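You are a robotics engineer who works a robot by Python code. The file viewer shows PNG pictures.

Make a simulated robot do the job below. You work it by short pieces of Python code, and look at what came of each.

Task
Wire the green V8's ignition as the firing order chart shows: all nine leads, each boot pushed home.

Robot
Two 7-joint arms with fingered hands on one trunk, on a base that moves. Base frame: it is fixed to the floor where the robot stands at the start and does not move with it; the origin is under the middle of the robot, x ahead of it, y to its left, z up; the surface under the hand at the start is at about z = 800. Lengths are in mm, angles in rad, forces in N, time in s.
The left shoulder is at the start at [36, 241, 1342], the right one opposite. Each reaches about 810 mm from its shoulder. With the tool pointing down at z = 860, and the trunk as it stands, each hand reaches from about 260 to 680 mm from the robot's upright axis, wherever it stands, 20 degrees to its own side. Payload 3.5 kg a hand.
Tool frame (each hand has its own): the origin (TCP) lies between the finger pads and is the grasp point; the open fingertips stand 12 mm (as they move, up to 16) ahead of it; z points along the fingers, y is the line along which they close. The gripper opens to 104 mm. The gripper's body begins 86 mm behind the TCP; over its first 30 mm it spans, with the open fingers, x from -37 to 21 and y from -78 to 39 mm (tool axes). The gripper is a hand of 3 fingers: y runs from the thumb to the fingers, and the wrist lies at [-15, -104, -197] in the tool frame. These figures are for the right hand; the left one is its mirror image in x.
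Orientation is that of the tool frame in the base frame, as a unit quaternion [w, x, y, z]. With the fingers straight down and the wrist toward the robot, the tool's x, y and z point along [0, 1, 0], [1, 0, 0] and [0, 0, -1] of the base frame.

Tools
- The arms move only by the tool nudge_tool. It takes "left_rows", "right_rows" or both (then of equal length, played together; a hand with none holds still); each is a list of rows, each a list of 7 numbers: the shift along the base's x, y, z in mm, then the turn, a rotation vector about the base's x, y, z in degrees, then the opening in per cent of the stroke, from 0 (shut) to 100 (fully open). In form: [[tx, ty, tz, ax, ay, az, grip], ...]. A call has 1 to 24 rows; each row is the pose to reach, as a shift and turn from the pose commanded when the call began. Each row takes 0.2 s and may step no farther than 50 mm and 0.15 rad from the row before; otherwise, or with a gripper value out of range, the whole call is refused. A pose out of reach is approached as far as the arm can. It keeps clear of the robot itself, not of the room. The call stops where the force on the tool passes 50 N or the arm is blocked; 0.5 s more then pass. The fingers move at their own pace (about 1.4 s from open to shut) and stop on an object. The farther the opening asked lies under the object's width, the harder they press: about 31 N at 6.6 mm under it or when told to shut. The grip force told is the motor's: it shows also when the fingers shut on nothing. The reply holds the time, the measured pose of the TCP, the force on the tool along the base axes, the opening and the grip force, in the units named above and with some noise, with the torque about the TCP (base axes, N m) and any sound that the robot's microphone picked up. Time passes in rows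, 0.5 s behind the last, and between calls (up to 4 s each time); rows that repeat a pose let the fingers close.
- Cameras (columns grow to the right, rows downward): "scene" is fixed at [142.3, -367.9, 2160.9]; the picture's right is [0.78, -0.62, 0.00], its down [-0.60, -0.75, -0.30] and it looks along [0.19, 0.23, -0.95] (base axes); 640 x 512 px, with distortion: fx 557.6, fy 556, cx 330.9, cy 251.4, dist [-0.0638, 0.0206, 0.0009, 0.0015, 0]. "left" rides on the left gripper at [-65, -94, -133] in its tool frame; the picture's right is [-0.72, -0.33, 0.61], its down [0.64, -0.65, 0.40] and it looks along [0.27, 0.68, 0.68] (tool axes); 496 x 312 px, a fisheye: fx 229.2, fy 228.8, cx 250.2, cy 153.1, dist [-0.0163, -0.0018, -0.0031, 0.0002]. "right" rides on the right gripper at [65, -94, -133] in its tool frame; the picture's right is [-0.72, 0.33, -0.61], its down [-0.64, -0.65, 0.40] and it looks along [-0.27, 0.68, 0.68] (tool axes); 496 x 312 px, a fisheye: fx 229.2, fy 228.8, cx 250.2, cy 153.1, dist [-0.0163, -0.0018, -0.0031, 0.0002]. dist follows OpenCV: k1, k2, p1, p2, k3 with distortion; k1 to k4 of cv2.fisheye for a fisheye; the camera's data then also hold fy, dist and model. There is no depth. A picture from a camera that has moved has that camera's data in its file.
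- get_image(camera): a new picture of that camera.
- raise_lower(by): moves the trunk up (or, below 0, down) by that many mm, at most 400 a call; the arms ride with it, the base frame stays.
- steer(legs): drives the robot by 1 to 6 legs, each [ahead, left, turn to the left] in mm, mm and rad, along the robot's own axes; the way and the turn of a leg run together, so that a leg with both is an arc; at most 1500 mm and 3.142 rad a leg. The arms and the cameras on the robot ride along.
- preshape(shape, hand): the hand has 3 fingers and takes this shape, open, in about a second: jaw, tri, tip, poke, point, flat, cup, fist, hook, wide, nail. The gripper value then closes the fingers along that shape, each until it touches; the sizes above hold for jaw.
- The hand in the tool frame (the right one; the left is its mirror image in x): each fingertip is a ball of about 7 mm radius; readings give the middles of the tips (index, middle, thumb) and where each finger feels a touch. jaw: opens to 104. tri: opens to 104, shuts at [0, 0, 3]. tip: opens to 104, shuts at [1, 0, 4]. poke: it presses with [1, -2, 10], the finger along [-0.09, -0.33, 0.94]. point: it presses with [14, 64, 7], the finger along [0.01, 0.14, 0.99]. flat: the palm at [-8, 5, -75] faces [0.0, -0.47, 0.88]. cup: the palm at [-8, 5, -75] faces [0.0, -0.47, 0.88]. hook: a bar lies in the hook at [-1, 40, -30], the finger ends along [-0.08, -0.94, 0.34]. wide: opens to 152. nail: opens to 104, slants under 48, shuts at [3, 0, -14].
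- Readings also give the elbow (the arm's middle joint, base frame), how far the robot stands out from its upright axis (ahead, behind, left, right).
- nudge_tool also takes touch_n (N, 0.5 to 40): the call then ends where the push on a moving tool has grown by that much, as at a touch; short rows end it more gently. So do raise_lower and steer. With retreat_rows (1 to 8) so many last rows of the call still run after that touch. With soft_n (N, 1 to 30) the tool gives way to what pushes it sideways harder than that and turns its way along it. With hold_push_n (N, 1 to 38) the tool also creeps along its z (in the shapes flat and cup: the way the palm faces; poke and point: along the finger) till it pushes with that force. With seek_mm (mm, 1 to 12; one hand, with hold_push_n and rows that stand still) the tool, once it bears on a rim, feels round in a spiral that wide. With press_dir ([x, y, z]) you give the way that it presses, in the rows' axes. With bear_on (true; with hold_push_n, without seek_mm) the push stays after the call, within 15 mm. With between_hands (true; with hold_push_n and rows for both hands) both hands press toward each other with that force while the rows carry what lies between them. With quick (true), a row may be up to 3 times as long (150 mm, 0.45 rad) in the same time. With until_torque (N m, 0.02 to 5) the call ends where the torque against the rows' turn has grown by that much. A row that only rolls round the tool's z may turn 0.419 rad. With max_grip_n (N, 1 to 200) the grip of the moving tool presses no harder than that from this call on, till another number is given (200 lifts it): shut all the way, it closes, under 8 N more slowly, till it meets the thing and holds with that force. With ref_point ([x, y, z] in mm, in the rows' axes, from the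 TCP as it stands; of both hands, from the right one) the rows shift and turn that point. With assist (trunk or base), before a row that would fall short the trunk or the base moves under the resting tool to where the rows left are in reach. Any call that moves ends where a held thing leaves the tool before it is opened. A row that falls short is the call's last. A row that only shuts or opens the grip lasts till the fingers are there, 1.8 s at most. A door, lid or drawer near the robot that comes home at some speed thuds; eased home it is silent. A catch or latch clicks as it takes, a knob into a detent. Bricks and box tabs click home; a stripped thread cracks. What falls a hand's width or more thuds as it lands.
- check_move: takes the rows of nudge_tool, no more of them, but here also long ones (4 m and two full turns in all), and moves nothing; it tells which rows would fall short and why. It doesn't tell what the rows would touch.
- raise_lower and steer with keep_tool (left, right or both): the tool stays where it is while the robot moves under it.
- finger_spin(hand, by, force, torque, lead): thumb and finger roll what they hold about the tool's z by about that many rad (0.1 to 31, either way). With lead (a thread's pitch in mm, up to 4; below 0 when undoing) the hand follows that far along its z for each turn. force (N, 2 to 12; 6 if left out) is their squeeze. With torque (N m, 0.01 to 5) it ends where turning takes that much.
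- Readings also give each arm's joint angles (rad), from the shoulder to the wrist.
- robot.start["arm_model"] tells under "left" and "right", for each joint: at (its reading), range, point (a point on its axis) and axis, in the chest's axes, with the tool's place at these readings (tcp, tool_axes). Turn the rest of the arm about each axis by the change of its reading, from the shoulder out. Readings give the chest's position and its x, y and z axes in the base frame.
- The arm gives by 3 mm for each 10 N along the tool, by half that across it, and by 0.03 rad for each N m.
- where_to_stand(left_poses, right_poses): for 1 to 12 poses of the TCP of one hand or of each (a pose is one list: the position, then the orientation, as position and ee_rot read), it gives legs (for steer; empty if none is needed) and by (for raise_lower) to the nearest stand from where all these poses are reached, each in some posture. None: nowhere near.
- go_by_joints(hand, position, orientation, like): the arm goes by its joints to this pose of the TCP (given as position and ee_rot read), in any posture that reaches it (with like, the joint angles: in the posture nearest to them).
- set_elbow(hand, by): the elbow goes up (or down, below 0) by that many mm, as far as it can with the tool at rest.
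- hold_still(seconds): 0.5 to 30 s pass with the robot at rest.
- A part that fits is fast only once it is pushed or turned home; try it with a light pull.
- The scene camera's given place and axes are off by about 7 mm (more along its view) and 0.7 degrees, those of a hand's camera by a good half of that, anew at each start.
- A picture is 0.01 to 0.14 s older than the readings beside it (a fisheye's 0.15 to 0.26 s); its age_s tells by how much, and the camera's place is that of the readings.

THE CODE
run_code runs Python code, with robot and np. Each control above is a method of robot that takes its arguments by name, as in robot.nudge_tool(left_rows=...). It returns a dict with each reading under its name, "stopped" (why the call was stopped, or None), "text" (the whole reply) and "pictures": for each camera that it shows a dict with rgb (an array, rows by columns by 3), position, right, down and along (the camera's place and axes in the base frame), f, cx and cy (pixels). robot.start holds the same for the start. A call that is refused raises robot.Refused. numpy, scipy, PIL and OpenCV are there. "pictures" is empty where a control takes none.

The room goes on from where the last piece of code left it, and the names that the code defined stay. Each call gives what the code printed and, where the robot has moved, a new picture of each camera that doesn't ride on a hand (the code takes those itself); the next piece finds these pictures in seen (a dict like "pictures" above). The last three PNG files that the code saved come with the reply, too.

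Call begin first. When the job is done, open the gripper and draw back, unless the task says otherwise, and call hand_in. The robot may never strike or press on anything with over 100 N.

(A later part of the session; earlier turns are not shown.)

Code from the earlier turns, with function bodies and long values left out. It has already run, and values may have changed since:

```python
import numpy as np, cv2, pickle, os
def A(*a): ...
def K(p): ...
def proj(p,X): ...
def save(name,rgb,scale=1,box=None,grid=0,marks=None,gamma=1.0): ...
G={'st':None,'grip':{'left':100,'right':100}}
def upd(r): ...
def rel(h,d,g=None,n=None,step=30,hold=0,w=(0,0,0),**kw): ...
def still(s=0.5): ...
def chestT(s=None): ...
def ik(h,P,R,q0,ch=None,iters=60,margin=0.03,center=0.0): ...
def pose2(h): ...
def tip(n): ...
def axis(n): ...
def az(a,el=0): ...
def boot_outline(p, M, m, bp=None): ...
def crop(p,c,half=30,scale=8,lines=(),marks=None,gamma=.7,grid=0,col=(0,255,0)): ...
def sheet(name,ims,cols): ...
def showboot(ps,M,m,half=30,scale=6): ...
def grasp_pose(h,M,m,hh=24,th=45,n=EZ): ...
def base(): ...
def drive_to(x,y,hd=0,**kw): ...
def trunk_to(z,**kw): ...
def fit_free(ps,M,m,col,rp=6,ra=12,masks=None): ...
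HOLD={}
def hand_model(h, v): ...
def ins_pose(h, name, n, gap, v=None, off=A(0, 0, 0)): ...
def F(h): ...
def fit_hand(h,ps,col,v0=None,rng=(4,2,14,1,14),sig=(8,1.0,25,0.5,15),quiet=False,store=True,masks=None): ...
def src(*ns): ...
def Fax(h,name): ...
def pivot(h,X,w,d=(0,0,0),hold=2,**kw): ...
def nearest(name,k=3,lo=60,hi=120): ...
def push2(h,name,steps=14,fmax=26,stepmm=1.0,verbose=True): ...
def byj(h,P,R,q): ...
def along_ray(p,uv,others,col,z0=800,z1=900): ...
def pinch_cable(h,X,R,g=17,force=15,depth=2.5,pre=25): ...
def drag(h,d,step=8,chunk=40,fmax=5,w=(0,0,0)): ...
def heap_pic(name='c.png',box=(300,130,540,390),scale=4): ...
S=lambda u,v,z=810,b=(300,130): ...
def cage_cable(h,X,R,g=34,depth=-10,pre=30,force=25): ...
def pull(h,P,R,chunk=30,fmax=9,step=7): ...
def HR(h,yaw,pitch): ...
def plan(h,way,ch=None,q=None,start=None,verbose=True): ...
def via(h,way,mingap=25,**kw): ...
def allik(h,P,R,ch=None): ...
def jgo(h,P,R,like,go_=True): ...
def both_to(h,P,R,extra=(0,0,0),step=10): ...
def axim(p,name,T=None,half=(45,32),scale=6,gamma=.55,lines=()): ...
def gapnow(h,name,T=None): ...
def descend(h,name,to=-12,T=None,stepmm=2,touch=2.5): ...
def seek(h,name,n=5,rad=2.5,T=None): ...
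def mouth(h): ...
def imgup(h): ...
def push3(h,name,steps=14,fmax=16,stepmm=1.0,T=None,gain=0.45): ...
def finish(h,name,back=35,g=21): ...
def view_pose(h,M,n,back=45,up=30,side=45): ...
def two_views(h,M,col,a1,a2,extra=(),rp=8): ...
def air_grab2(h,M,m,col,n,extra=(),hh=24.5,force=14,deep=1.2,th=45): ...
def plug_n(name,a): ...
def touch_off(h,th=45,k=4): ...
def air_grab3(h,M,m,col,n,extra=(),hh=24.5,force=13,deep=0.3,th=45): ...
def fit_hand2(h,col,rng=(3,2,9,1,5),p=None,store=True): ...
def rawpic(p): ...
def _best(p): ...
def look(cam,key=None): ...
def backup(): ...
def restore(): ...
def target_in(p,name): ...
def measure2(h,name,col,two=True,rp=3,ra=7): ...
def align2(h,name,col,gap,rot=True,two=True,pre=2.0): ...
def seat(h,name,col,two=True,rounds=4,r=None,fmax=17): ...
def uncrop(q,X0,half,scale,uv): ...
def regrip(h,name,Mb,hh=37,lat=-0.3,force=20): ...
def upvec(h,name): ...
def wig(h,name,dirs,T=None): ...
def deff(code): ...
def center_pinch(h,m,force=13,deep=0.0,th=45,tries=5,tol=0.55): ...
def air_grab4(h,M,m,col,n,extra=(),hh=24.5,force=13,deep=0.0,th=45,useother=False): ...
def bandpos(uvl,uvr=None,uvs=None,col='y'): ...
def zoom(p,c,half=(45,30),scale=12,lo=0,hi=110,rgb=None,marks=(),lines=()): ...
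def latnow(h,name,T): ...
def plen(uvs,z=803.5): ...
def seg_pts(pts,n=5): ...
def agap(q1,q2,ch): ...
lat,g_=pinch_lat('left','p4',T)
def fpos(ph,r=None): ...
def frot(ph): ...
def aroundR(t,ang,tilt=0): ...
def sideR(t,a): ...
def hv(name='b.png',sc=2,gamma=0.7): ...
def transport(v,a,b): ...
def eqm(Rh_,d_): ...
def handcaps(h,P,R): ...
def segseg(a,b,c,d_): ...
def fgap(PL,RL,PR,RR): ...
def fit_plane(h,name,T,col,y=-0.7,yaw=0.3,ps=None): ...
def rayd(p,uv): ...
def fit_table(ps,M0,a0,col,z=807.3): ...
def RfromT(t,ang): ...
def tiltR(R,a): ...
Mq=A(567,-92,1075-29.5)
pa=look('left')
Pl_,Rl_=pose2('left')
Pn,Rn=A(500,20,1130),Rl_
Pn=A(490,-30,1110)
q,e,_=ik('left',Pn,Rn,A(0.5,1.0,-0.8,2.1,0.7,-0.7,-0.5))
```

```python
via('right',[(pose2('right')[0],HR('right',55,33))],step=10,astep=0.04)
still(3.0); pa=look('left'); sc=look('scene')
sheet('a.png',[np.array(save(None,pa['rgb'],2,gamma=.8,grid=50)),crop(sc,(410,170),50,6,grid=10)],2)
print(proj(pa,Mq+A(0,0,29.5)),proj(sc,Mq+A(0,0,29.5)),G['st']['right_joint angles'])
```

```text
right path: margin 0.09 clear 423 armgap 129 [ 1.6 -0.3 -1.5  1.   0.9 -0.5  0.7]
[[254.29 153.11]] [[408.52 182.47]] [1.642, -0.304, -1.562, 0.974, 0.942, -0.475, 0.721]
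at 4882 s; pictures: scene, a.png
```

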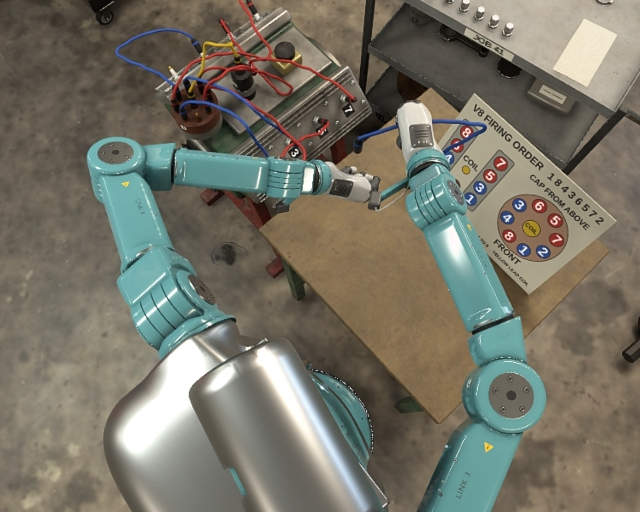

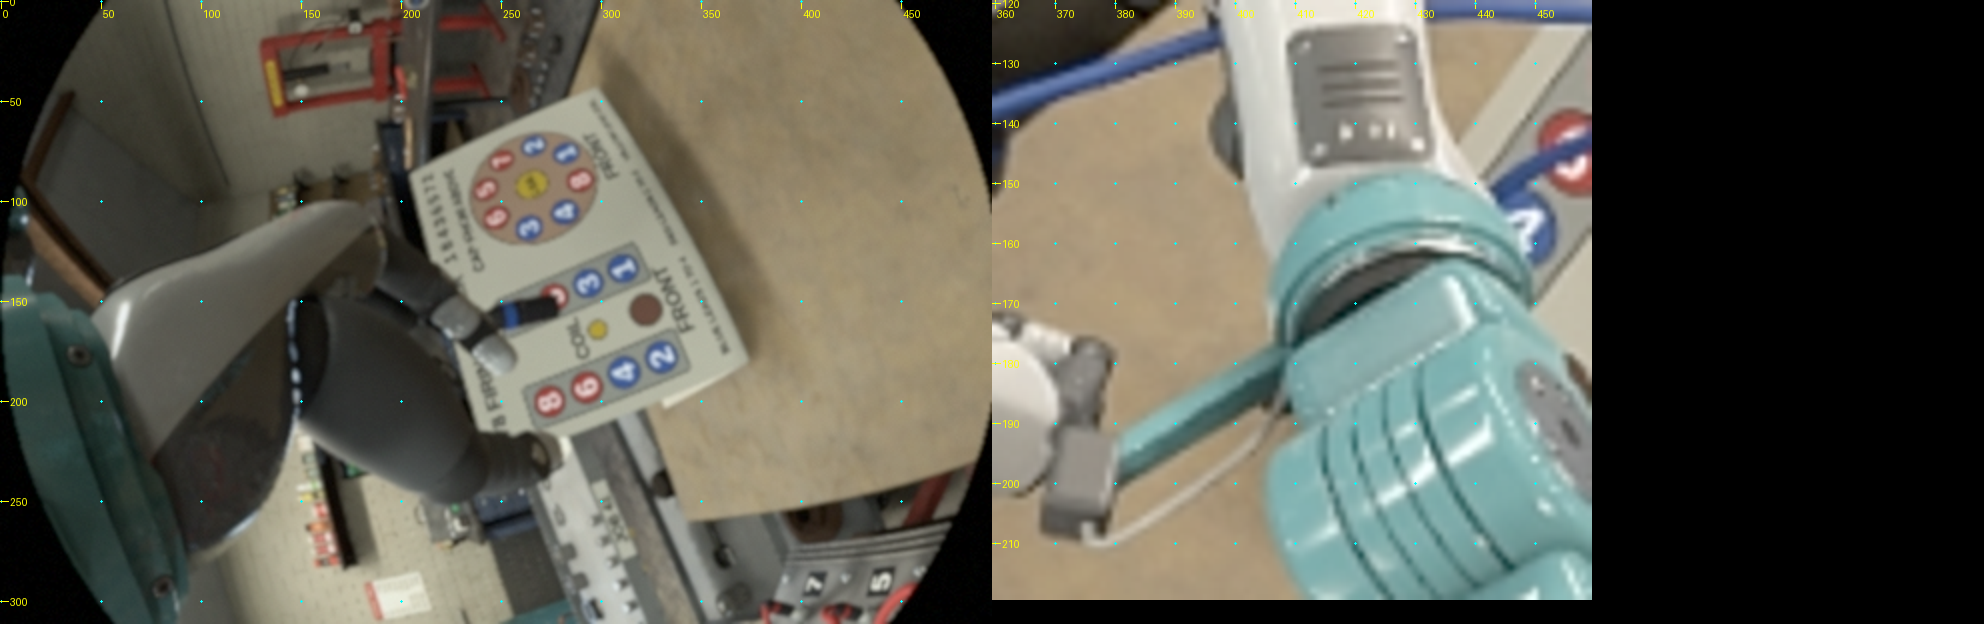

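```python
pv=[pa]
for a,bk in ((215,60),(245,55)):
    P,R=grasp_pose('left',Mq,A(0,0,-1.),hh=27,th=47,n=az(a))
    via('left',[(P-R[:,2]*bk+A(0,0,-22)+R[:,1]*-8,R)],step=15)
    still(2.0); pv.append(look('left')); print(G['st']['left_joint angles'])
M,m,s=fit_free(pv,Mq,A(0,0,-1.),'b',rp=16,ra=12); print(M,m,s)
sheet('a.png',showboot(pv,M,m,35,6),3)
```

```text
left path: margin 0.37 clear 315 armgap 73 [ 0.4  0.8 -0.7  2.1  0.2 -1.  -0.3]
[0.394, 0.852, -0.675, 2.107, 0.234, -0.983, -0.243]
left path: margin 0.46 clear 284 armgap 64 [ 0.5  0.4 -0.7  1.9 -0.2 -1.5 -0. ]
[0.499, 0.429, -0.714, 1.915, -0.225, -1.491, -0.01]
[ 572.42  -88.28 1045.96] [ 0.05 -0.   -1.  ] 33.972347536680175
at 4892 s; pictures: scene, a.png
```

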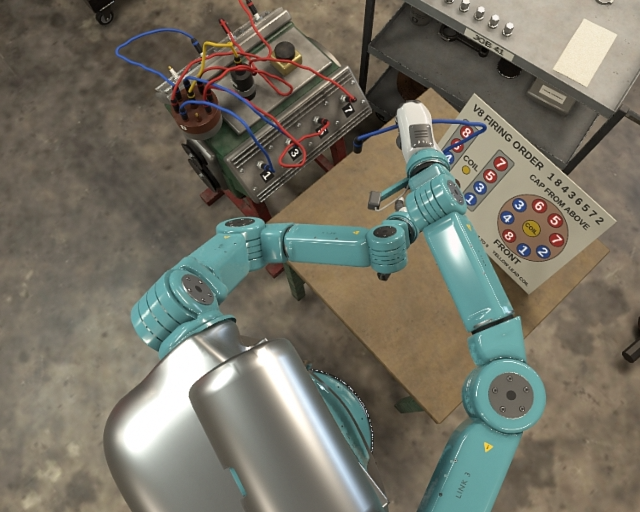

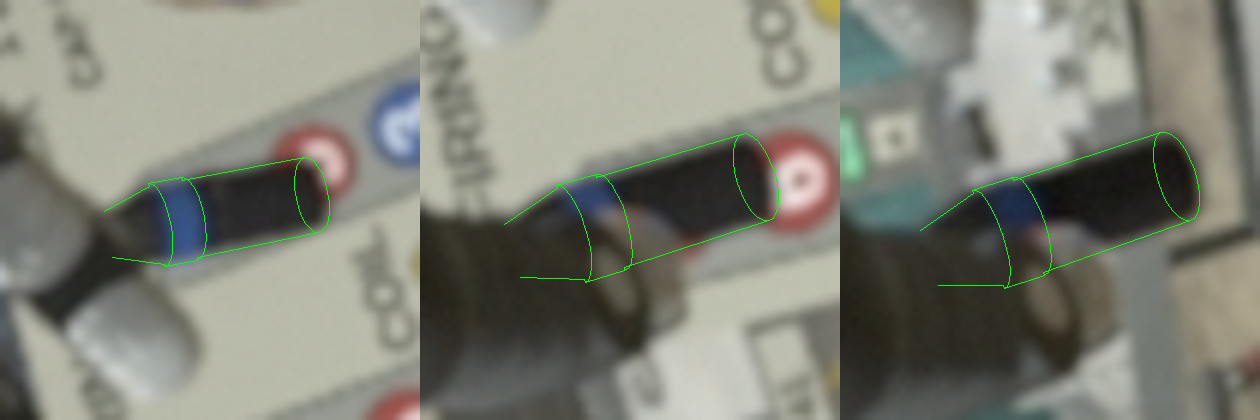

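```python
o=air_grab4('left',M,m,'b',az(252),extra=pv,hh=27,force=11,th=47,top=0)
print(HOLD['left'],G['st']['left_fingertips'],G['st'].get('left_touch'),G['st']['left_grip_width'],F('left'),F('right'),G['st']['left_joint angles'])
```

```text
left path: margin 0.53 clear 262 armgap 93 [ 0.5  0.3 -0.7  1.8 -0.4 -1.5  0.1]
boot [ 572.1  -88.2 1045.8] (354.2, -88.5) score 33.0 in tool [26.5 -0.3 47.6 -0.9 -1.1]
4 left w 7.7 gf 4.1 tips [[-0.3, 11.2, 4.6], [9.3, -3.3, -53.3], [0.0, -13.8, 3.1]] touch [[-0.2, 6.8, 3.8], None, [-0.4, -8.8, 3.0]]
  touch offset -0.46
8 left w 6.5 gf 7.6 tips [[-0.3, 11.2, 4.6], [9.6, -2.0, -57.9], [0.0, -13.8, 3.1]] touch [[0.1, 8.0, 4.6], None, [0.6, -9.1, 3.8]]
11 left w 6.6 gf 11.4 tips [[-0.4, 10.7, 4.1], [9.6, -2.0, -57.9], [0.0, -13.8, 3.1]] touch [[-0.8, 6.3, 4.4], None, [0.4, -9.2, 3.7]]
  full: offset -0.11 gf 11.4
left hold [28.  -0.4 47.1 -0.5 -2.7] gf 11.4
[28.02 -0.35 47.08 -0.55 -2.68] [[-0.7, 11.9, 5.1], [9.6, -2.0, -57.9], [0.0, -13.8, 3.1]] [[-1.6, 7.8, 4.5], None, [0.1, -8.8, 3.9]] 5.9 [ 0.25  0.51 -0.03] [-0.16  0.33 -0.77] [0.52, 0.424, -0.693, 1.749, -0.297, -1.403, 0.096]
at 4903 s; pictures: scene, a.png
```

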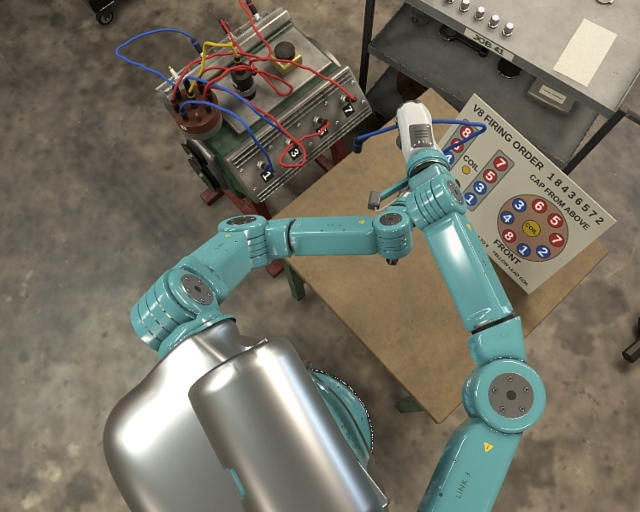

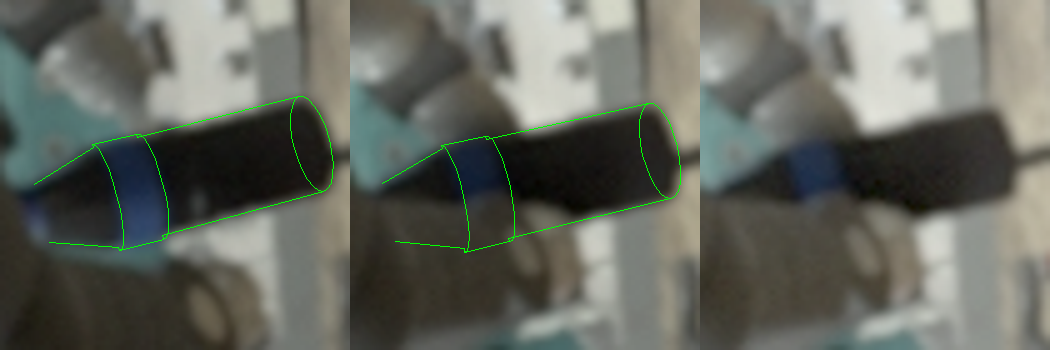

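```python
rel('left',(0,0,0),g=0,hold=1,max_grip_n=9.5)
H0=HOLD['left'].copy()
Pi,Ri=ins_pose('left','c2',az(258),10)
b=base()
both_to('left',A(b[0]+400,b[1]+285,1075),Ri,step=10)
print(G['st']['left_joint angles'],G['st']['right_joint angles'],agap(A(G['st']['left_joint angles']),A(G['st']['right_joint angles']),chestT()),F('left'),F('right'))
trunk_to(1480)
print(pose2('left')[0],pose2('right')[0])
fit_hand('left',[look('left')],'b',store=False)
```

```text
[0.197, 0.546, -0.705, 2.225, -0.487, -1.723, 0.216] [1.609, -0.3, -1.529, 1.508, 0.492, -0.904, 1.23] (89, 'fore', 'wrist') [-0.7 -0.6  0.3] [-0.3  0.6 -0.3]
[ 425.08  -74.06 1153.84] [ 395.7   -42.36 1386.47]
left in hand: hh,off,theta,y,yaw [27.77 -1.26 49.09 -0.07 -6.44] score 29.3 touch [[0.0, 7.7, 4.9], None, [0.3, -9.5, 4.1]]
at 4910 s; pictures: scene
```

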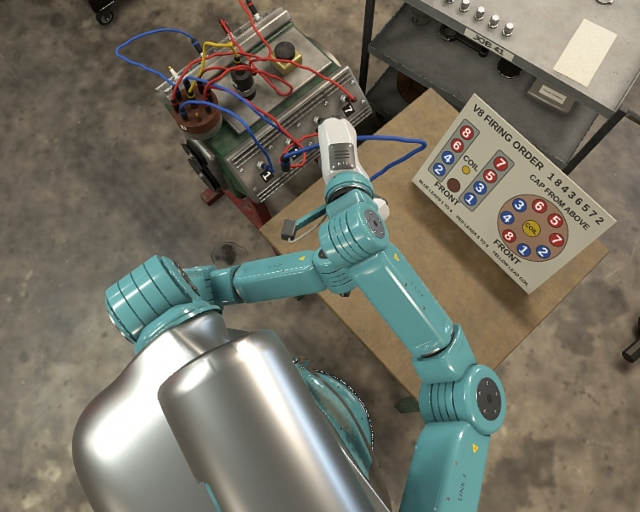

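```python
assert G['st']['left_grip_width']>4 and pose2('left')[0][2]>1140
drive_to(-130,-359,0); drive_to(-130,80,0); 
print(base(),pose2('left')[0],pose2('right')[0],G['st']['left_grip_width'])
still(1.0); fit_hand('left',[look('left')],'b',store=False)
ps=hv()
```

```text
[-121.5    79.4    -0.02] [ 279.61  361.69 1153.71] [ 251.13  395.2  1387.05] 5.7
left in hand: hh,off,theta,y,yaw [27.67 -1.17 48.53 -0.04 -3.72] score 27.0 touch [[-0.4, 6.8, 5.2], None, [-0.5, -8.7, 3.7]]
at 4935 s; pictures: scene, b.png
```

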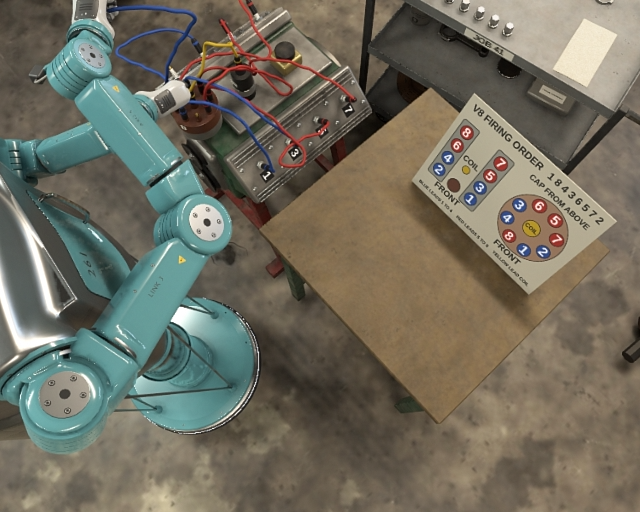

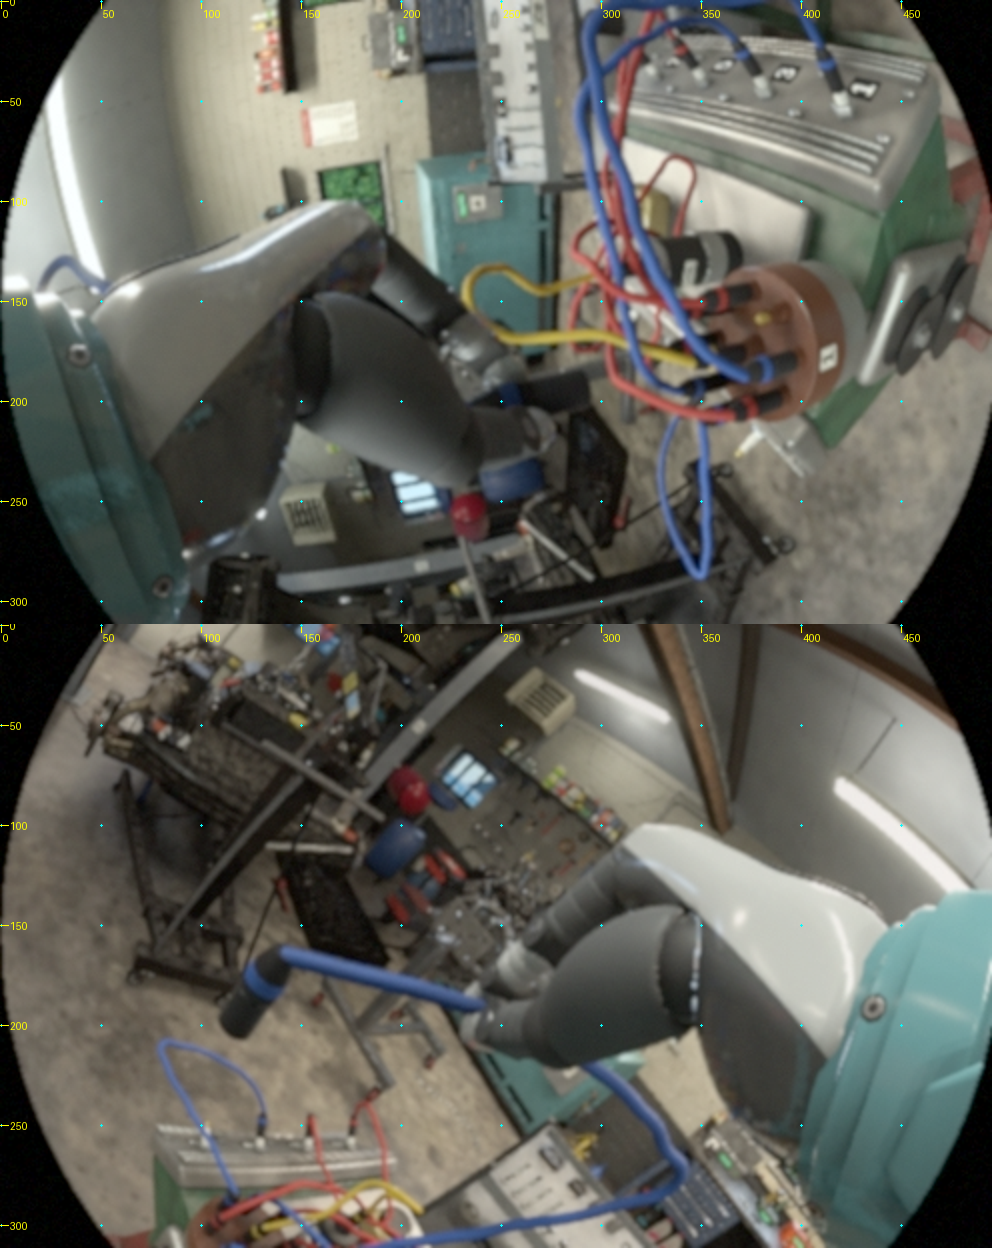

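```python
pa=ps[0]
both_to('left',A(272,350,1153),Ri,step=8)
trunk_to(1395); still(0.8)
pb=look('left'); sc=look('scene')
print(pose2('left')[0],F('left'),G['st']['left_joint angles'],G['st']['right_joint angles'])
save('a.png',pb['rgb'],4,box=(220,20,460,260),gamma=.75,grid=20)
for uv in [(366,184),(355,176),(345,163),(335,148),(322,125),(310,95),(300,60),(295,30)]:
    print(uv,along_ray(pa,uv,[pb],'b',985,1110))
```

```text
[ 273.21  351.05 1072.67] [ 0.08  0.05 -0.11] [-0.082, 0.047, -0.33, 2.229, -0.77, -1.407, -0.244] [1.025, -0.41, -1.093, 1.59, 0.232, -1.168, 0.585]
(366, 184) [array([ 299.8,  405.4, 1011.5]), array([ 271.7,  371.1, 1048.5])]
(355, 176) []
(345, 163) [array([ 313.6,  377.2, 1042.5])]
(335, 148) [array([ 329.7,  367. , 1047.5]), array([ 307.6,  350.1, 1066.5])]
(322, 125) [array([ 342.8,  343.9, 1060.5])]
(310, 95) [array([ 363.5,  317.2, 1066.5])]
(300, 60) [array([ 369.4,  280.2, 1078. ])]
(295, 30) [array([ 514.5,  255.7, 1010.5]), array([ 376. ,  249.4, 1081.5])]
at 4939 s; pictures: scene, a.png
```

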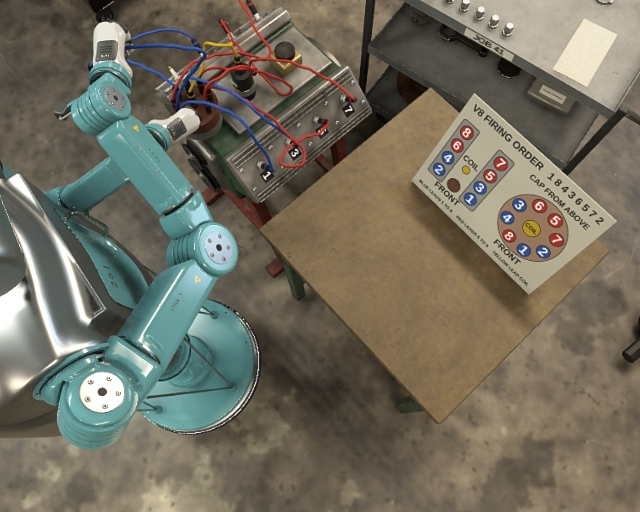

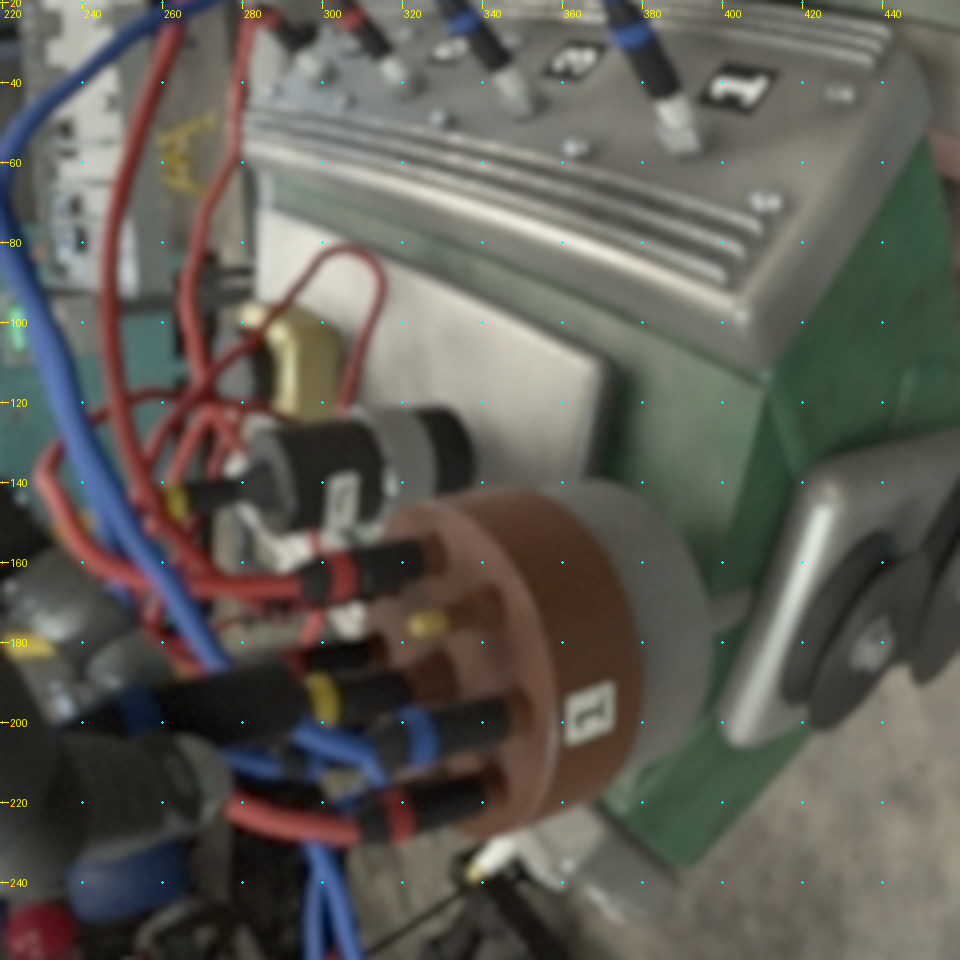

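```python
o=upd(robot.set_elbow(hand='right',by=90)); print(G['st']['right_joint angles'])
both_to('left',A(272,350,1040),Ri,extra=(0,-20,0),step=8)
drive_to(-115,115,0,keep_tool='both')
print(base(),G['st']['left_joint angles'],G['st']['right_joint angles'],agap(A(G['st']['left_joint angles']),A(G['st']['right_joint angles']),chestT()))
both_to('left',A(283,362,1012),Ri,step=8)
still(0.8); pc=look('left'); fit_hand('left',[pc],'b',store=False)
print(pose2('left')[0],pose2('right')[0],F('left'),G['st']['left_joint angles'],G['st']['right_joint angles'])
save('a.png',pc['rgb'],4,box=(180,40,420,280),gamma=.75,grid=20)
for uv in [(366,184),(355,176),(345,163),(335,148),(322,125),(310,95),(300,60),(295,30)]:
    print(uv,along_ray(pa,uv,[pc],'b',985,1110))
```

```text
[1.417, -0.279, -1.382, 1.59, 0.415, -1.028, 1.037]
[-119.7   116.4    -0.02] [-0.068, 0.112, -0.508, 2.121, -0.85, -1.454, -0.03] [1.452, -0.082, -1.511, 1.841, 0.361, -1.031, 1.215] (87, 'fore', 'wrist')
left in hand: hh,off,theta,y,yaw [28.49 -0.98 55.03 -0.05 -7.49] score 22.8 touch [[-0.2, 7.0, 4.9], None, [0.2, -9.6, 4.0]] 
[ 284.11  363.12 1012.17] [ 253.19  374.73 1244.64] [-0.09  0.04  0.16] [-0.024, 0.216, -0.538, 2.025, -0.778, -1.431, 0.103] [1.391, -0.11, -1.553, 1.756, 0.293, -0.965, 1.215]
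(366, 184) []
(355, 176) [array([336.9, 426.5, 993.5])]
(345, 163) []
(335, 148) []
(322, 125) []
(310, 95) []
(300, 60) [array([ 388.7,  283.9, 1067.5]), array([ 369.4,  280.2, 1078. ])]
(295, 30) [array([ 461.8,  253.3, 1037.5]), array([ 373. ,  249.3, 1083. ])]
at 4948 s; pictures: scene, a.png
```

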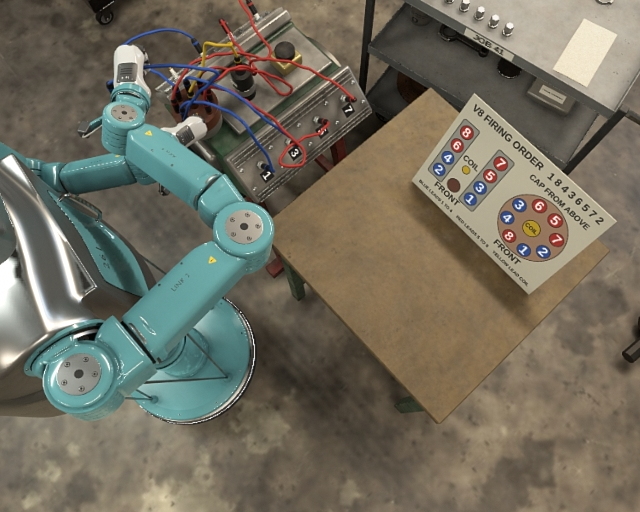

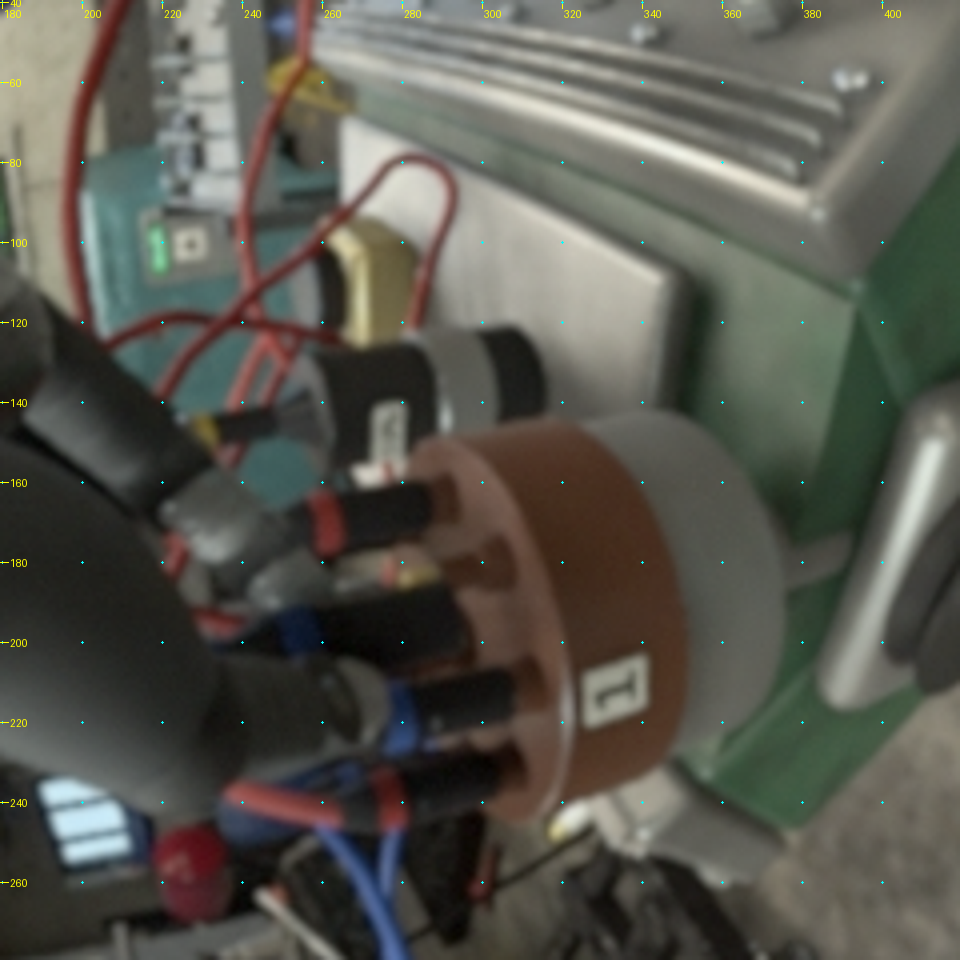

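```python
HOLD['left']=H0.copy()
def ol(h,half=(45,28),sc=6,lo=5,hi=110):
    p=look(h); M,m=hand_model(h,HOLD[h]); M=p['P']+p['R']@M; m=p['R']@m
    return np.array(zoom(p,A(272,196),half=half,scale=sc,lo=lo,hi=hi,lines=boot_outline(p,M,m))),p
ims=[ol('left')[0]]
for tgt in (A(300,368,1010),A(313,374,1008),A(319,383,1007)):
    P=pose2('left')[0]
    dd=tgt-P
    for k in range(2): relboth('left',dd/2,hold=1)
    still(0.6); print(pose2('left')[0],F('left'),G['st']['left_fingertips'][0],G['st'].get('left_touch'))
    ims.append(ol('left')[0])
    if np.linalg.norm(F('left'))>2: break
sheet('a.png',ims,2)
```

```text
[ 298.92  366.96 1011.45] [ 0.08 -0.11 -0.27] [-1.0, 11.1, 5.1] [[0.1, 6.4, 5.7], None, [0.0, -9.2, 4.0]]
[ 314.2   374.75 1007.54] [-0.08 -0.16  0.22] [-1.0, 11.1, 5.1] [[0.2, 7.8, 5.5], None, [0.1, -8.9, 3.5]]
[ 319.15  382.19 1007.05] [ 0.1  -0.4   0.26] [-1.0, 11.1, 5.1] [[-0.6, 7.4, 4.8], None, [0.1, -9.1, 4.5]]
at 4958 s; pictures: scene, a.png
```

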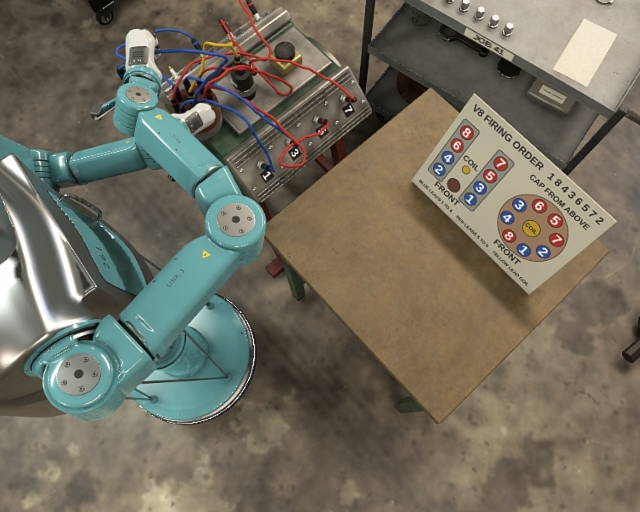

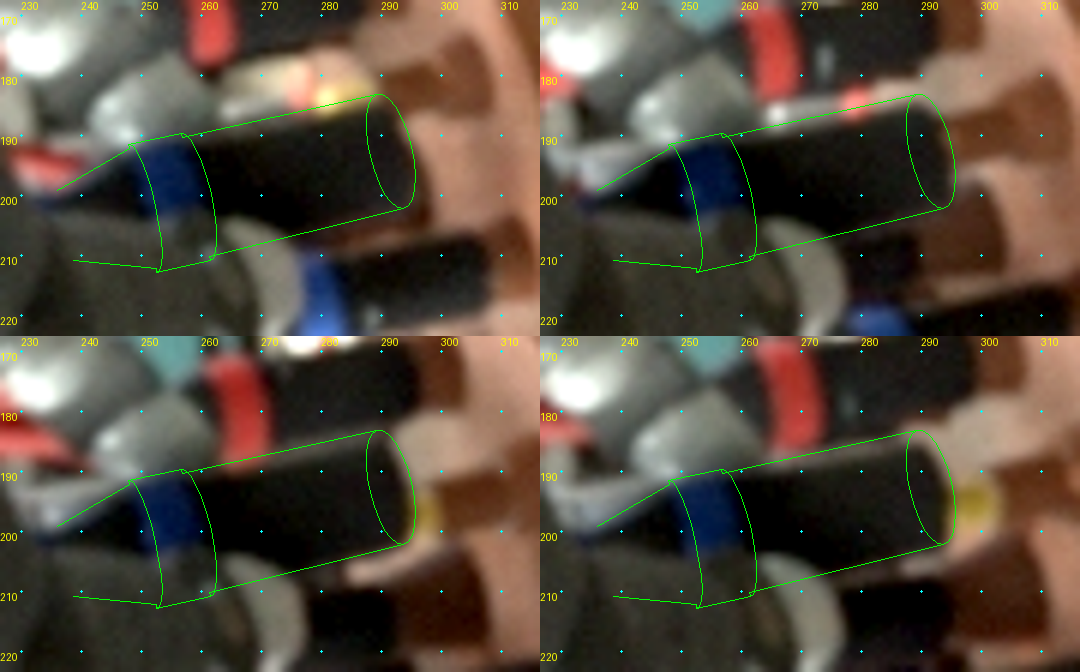

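```python
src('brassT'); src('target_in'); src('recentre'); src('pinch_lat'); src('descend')
Pi,_=ins_pose('left','c2',az(258),10)
dd=Pi-pose2('left')[0]; print(dd)
for k in range(2): relboth('left',dd/2,hold=1)
still(0.6); print(pose2('left')[0],F('left'),G['st'].get('left_touch'))
im,p=ol('left',sc=9)
print(brassT(p,'c2'),tip('c2'))
r=measure2('left','c2','b',two=False); T=r['T']; H1=HOLD['left'].copy()
sheet('a.png',[im],1); sheet('b.png',r['ims'],1)
```

```text
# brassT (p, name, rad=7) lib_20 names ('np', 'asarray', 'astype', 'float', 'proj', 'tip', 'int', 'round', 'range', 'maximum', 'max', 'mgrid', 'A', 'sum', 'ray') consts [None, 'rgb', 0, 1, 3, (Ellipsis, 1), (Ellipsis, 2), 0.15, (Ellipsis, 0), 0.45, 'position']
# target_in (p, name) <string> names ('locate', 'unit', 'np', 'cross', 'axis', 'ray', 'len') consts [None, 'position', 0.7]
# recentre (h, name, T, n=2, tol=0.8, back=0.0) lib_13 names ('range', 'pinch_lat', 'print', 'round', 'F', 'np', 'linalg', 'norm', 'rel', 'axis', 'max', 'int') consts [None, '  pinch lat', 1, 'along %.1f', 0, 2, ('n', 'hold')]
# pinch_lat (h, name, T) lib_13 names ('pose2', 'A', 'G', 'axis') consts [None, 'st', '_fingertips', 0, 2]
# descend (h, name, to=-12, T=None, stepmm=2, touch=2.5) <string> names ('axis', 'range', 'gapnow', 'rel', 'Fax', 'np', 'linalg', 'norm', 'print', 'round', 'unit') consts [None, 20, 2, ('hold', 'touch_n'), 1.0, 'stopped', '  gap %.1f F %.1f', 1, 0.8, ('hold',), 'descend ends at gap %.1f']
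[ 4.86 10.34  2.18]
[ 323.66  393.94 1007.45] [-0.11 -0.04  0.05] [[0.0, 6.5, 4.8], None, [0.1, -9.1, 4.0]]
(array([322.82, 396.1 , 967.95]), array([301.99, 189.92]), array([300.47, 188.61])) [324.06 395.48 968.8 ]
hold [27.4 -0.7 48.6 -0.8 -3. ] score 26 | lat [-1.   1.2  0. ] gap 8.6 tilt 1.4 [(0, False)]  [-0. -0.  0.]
at 4961 s; pictures: scene, a.png, b.png
```

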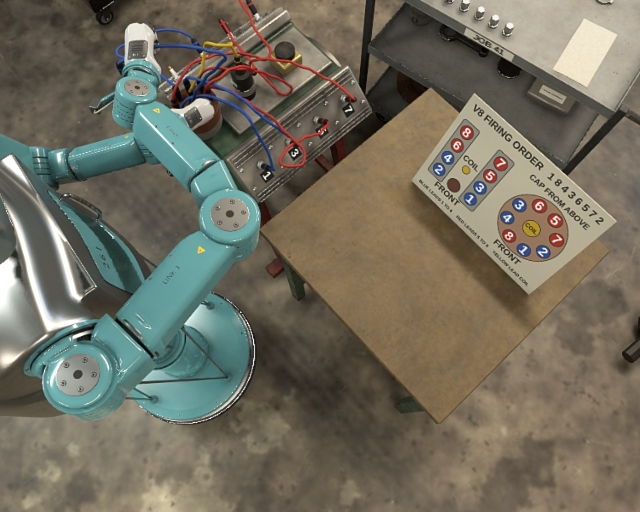

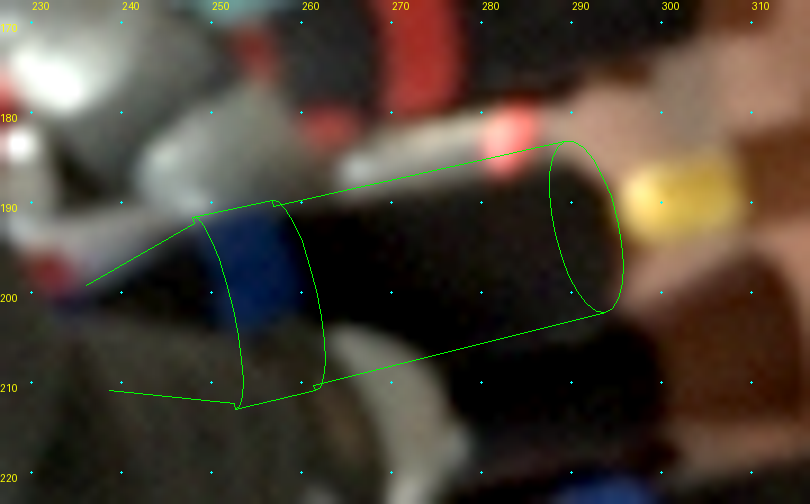

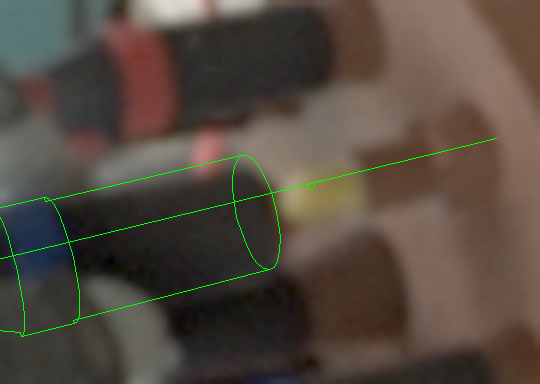

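```python
T=brassT(r['ps'][0],'c2')[0]; print(T, gapnow('left','c2',T))
g_,lat=gapnow('left','c2',T)
relboth('left',-lat*0.8-A(0,0,3))
descend2('left','c2',T,to=-4)
im,p=ol('left',sc=9); sheet('a.png',[im],1)
print(F('left'),G['st'].get('left_touch'),G['st']['left_fingertips'])
```

```text
[322.9  396.11 968.09] 9.524520317048996
Traceback (most recent call last):
  File "code713", line 2, in <module>
    g_,lat=gapnow('left','c2',T)
    ^^^^^^
TypeError: cannot unpack non-iterable float object
at 4961 s; pictures: none, as the robot has not moved
```

```python
def latnow(h,name,T):
    P,R=pose2(h); M,m=hand_model(h,HOLD[h]); e=P+R@M-T; ax=axis(name); return e-ax*(e@ax)
lat=latnow('left','c2',T); print(lat)
relboth('left',-lat*0.8-A(0,0,3))
descend2('left','c2',T,to=-4)
im,p=ol('left',sc=9); sheet('a.png',[im],1)
print(F('left'),G['st'].get('left_touch'),G['st']['left_fingertips'],latnow('left','c2',T))
```

```text
[0.34 0.5  0.  ]
  gap 5.7 F -0.1 [ 0.1 -0.4  0. ]
  gap 4.9 F 0.0 [ 0.4 -0.2  0. ]
  gap 3.4 F 0.3 [-0.2 -0.2  0. ]
  gap -0.2 F 0.3 [ 0.2 -0.2  0. ]
  gap -1.6 F 0.1 [-0.2 -0.1  0. ]
  gap -4.2 F 1.7 [0.6 0.3 0. ]
[0.59 0.31 1.66] [[-0.3, 7.0, 5.0], None, [1.4, -9.2, 3.5]] [[-0.2, 10.5, 4.8], [9.1, -2.8, -58.2], [1.3, -14.3, 2.8]] [-1.86 -1.02  0.  ]
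at 4968 s; pictures: scene, a.png
```

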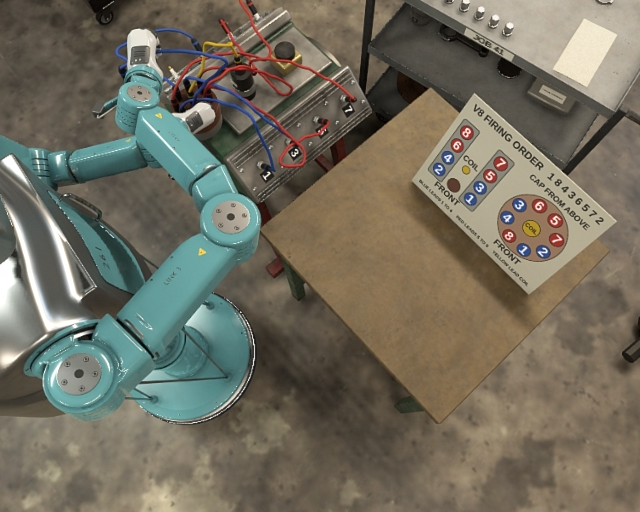

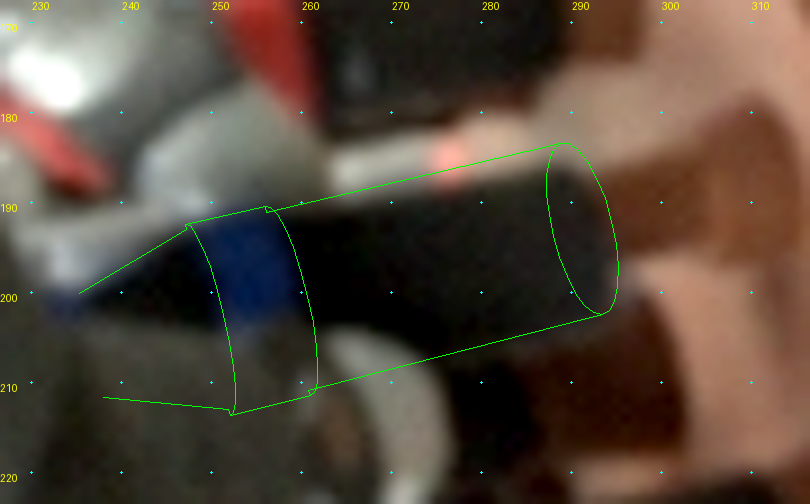

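```python
rel('left',-latnow('left','c2',T)*1.0+A(0,0,0.5),hold=3); print(latnow('left','c2',T),F('left'))
for k in range(6):
    lat=latnow('left','c2',T)
    relboth('left',A(0,0,-1.6)-0.5*lat,hold=2)
    f=F('left'); print('gap %.1f'%gapnow('left','c2',T),latnow('left','c2',T).round(1),f)
    if f[2]>3.2: break
im,p=ol('left',sc=9); sheet('a.png',[im],1)
print(G['st'].get('left_touch'),G['st']['left_fingertips'])
```

```text
[-0.07  0.08  0.  ] [-1.18  0.11  3.21]
gap -5.7 [ 0.7 -0.5  0. ] [-0.51  0.05  3.39]
[[-0.6, 7.2, 5.1], None, [-0.1, -9.1, 4.2]] [[-0.3, 11.2, 5.3], [9.1, -2.8, -58.2], [-0.2, -14.5, 3.7]]
at 4970 s; pictures: scene, a.png
```

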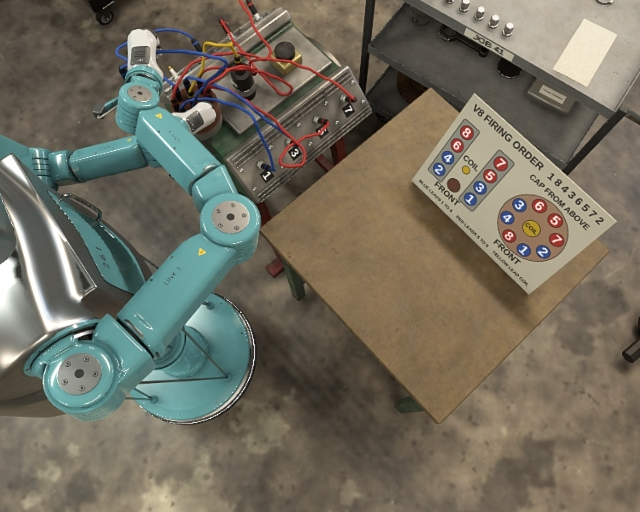

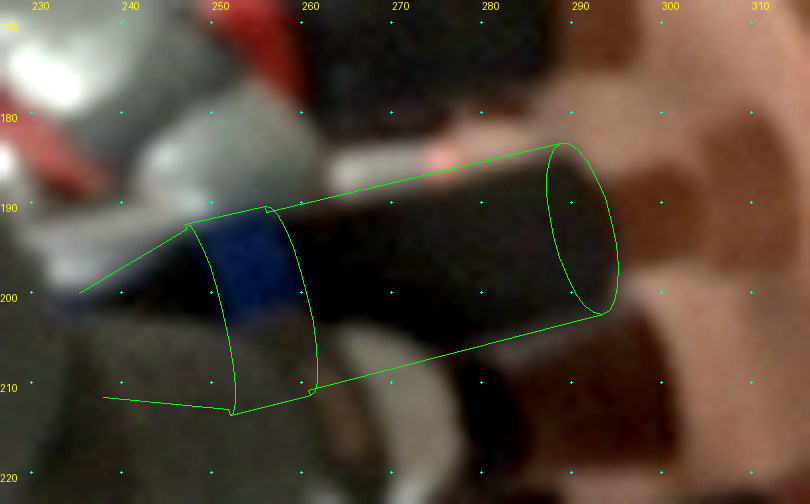

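```python
push3('left','c2',steps=7,fmax=7,T=T)
im,p=ol('left',sc=9); sheet('a.png',[im],1)
print(G['st'].get('left_touch'),G['st']['left_fingertips'],pinch_lat('left','c2',T))
```

```text
1 gap -5.9 [-0.2  0.2  0. ] F 2.7 [-0.2 -0.1  0. ]  4.9 [-0.2, -14.5, 3.7]
 2 gap -7.5 [-1.1  0.2  0. ] F 3.6 [0.1 0.1 0. ]  4.8 [-0.2, -14.5, 3.7]
 3 gap -8.0 [0.2 0.7 0. ] F 3.6 [ 0.  -0.3  0. ]  4.8 [0.5, -14.6, 3.3]
 4 gap -8.0 [0.5 1.5 0. ] F 4.4 [ 0.8 -1.   0. ]  4.8 [0.5, -14.6, 3.3]
 5 gap -9.4 [1.2 1.1 0. ] F 5.6 [-0.1 -0.5  0. ]  5.5 [1.0, -13.9, 3.2]
 6 gap -10.0 [0.7 0.9 0. ] F 5.0 [-0.5 -0.7  0. ]  5.6 [1.0, -13.9, 3.2]
 7 gap -10.2 [0.3 0.5 0. ] F 5.8 [-0.  -0.1  0. ]  5.6 [1.0, -13.9, 3.2]
[[0.2, 6.9, 5.4], None, [0.5, -9.0, 3.6]] [[0.4, 11.5, 5.2], [9.1, -2.8, -58.2], [1.0, -13.9, 3.2]] (array([0.85, 1.06, 0.  ]), np.float64(17.25970133361784))
at 4975 s; pictures: scene, a.png
```

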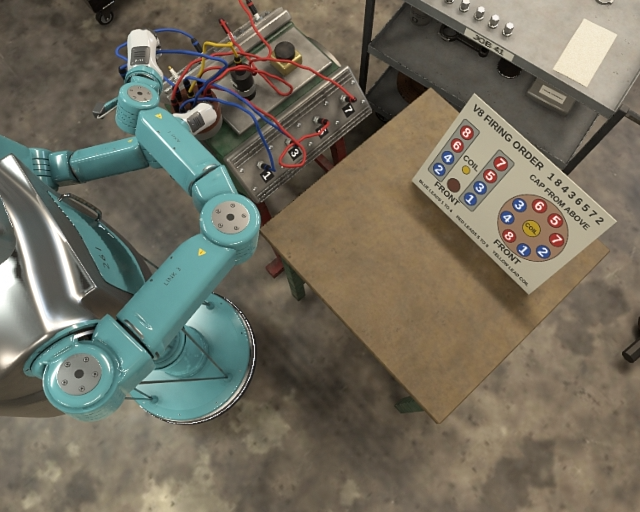

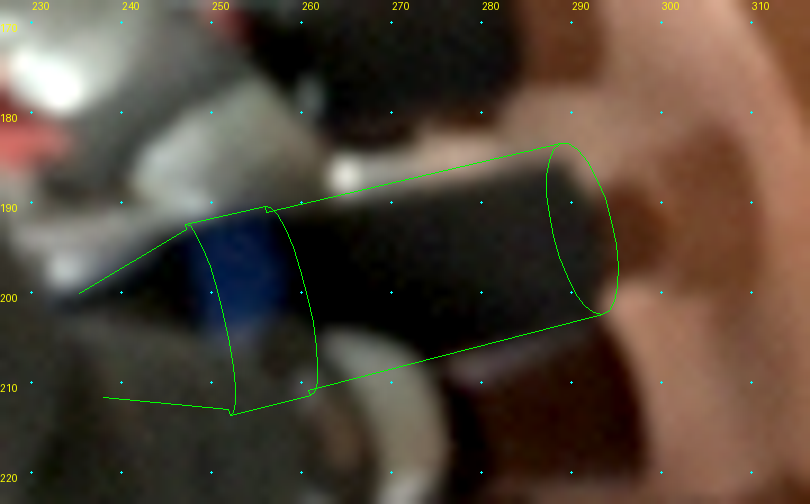

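```python
push3('left','c2',steps=3,fmax=7.5,T=T)
regrip2('left','c2','b',T,az(258),th=47,g=18)
im,p=ol('left',sc=9); sheet('a.png',[im],1)
print(F('left'),F('right'))
```

```text
1 gap -10.5 [0.2 0.2 0. ] F 6.3 [ 0.5 -0.4  0. ]  5.6 [1.0, -13.9, 3.2]
 2 gap -11.3 [0.4 0.5 0. ] F 8.0 [ 0.4 -0.9  0. ]  5.6 [1.0, -13.9, 3.2]
free boot: gap -10.8 lat [2.1 1.6 0. ] tilt 2.8 [ 0.12 -0.1  -0.09]
open [-0.6 -0.4 -0.4]
6 left w 9.0 gf 6.2 tips [[-1.6, 13.5, 3.7], [9.4, -2.5, -51.8], [-0.4, -13.0, 2.3]] touch [[-1.1, 8.6, 4.6], None, [-0.7, -7.2, 4.6]]
20 left w 8.9 gf 19.9 tips [[0.1, 11.8, 4.4], [8.8, -2.7, -58.3], [-0.1, -11.8, 3.4]] touch [[-0.1, 9.9, 4.6], None, [-0.2, -7.2, 3.7]]
(0.25, array([ 0.22, -0.08,  0.  ]))
[ 0.22 -0.08  0.25] [ 0.27 -0.13 -0.52]
at 4986 s; pictures: scene, a.png
```

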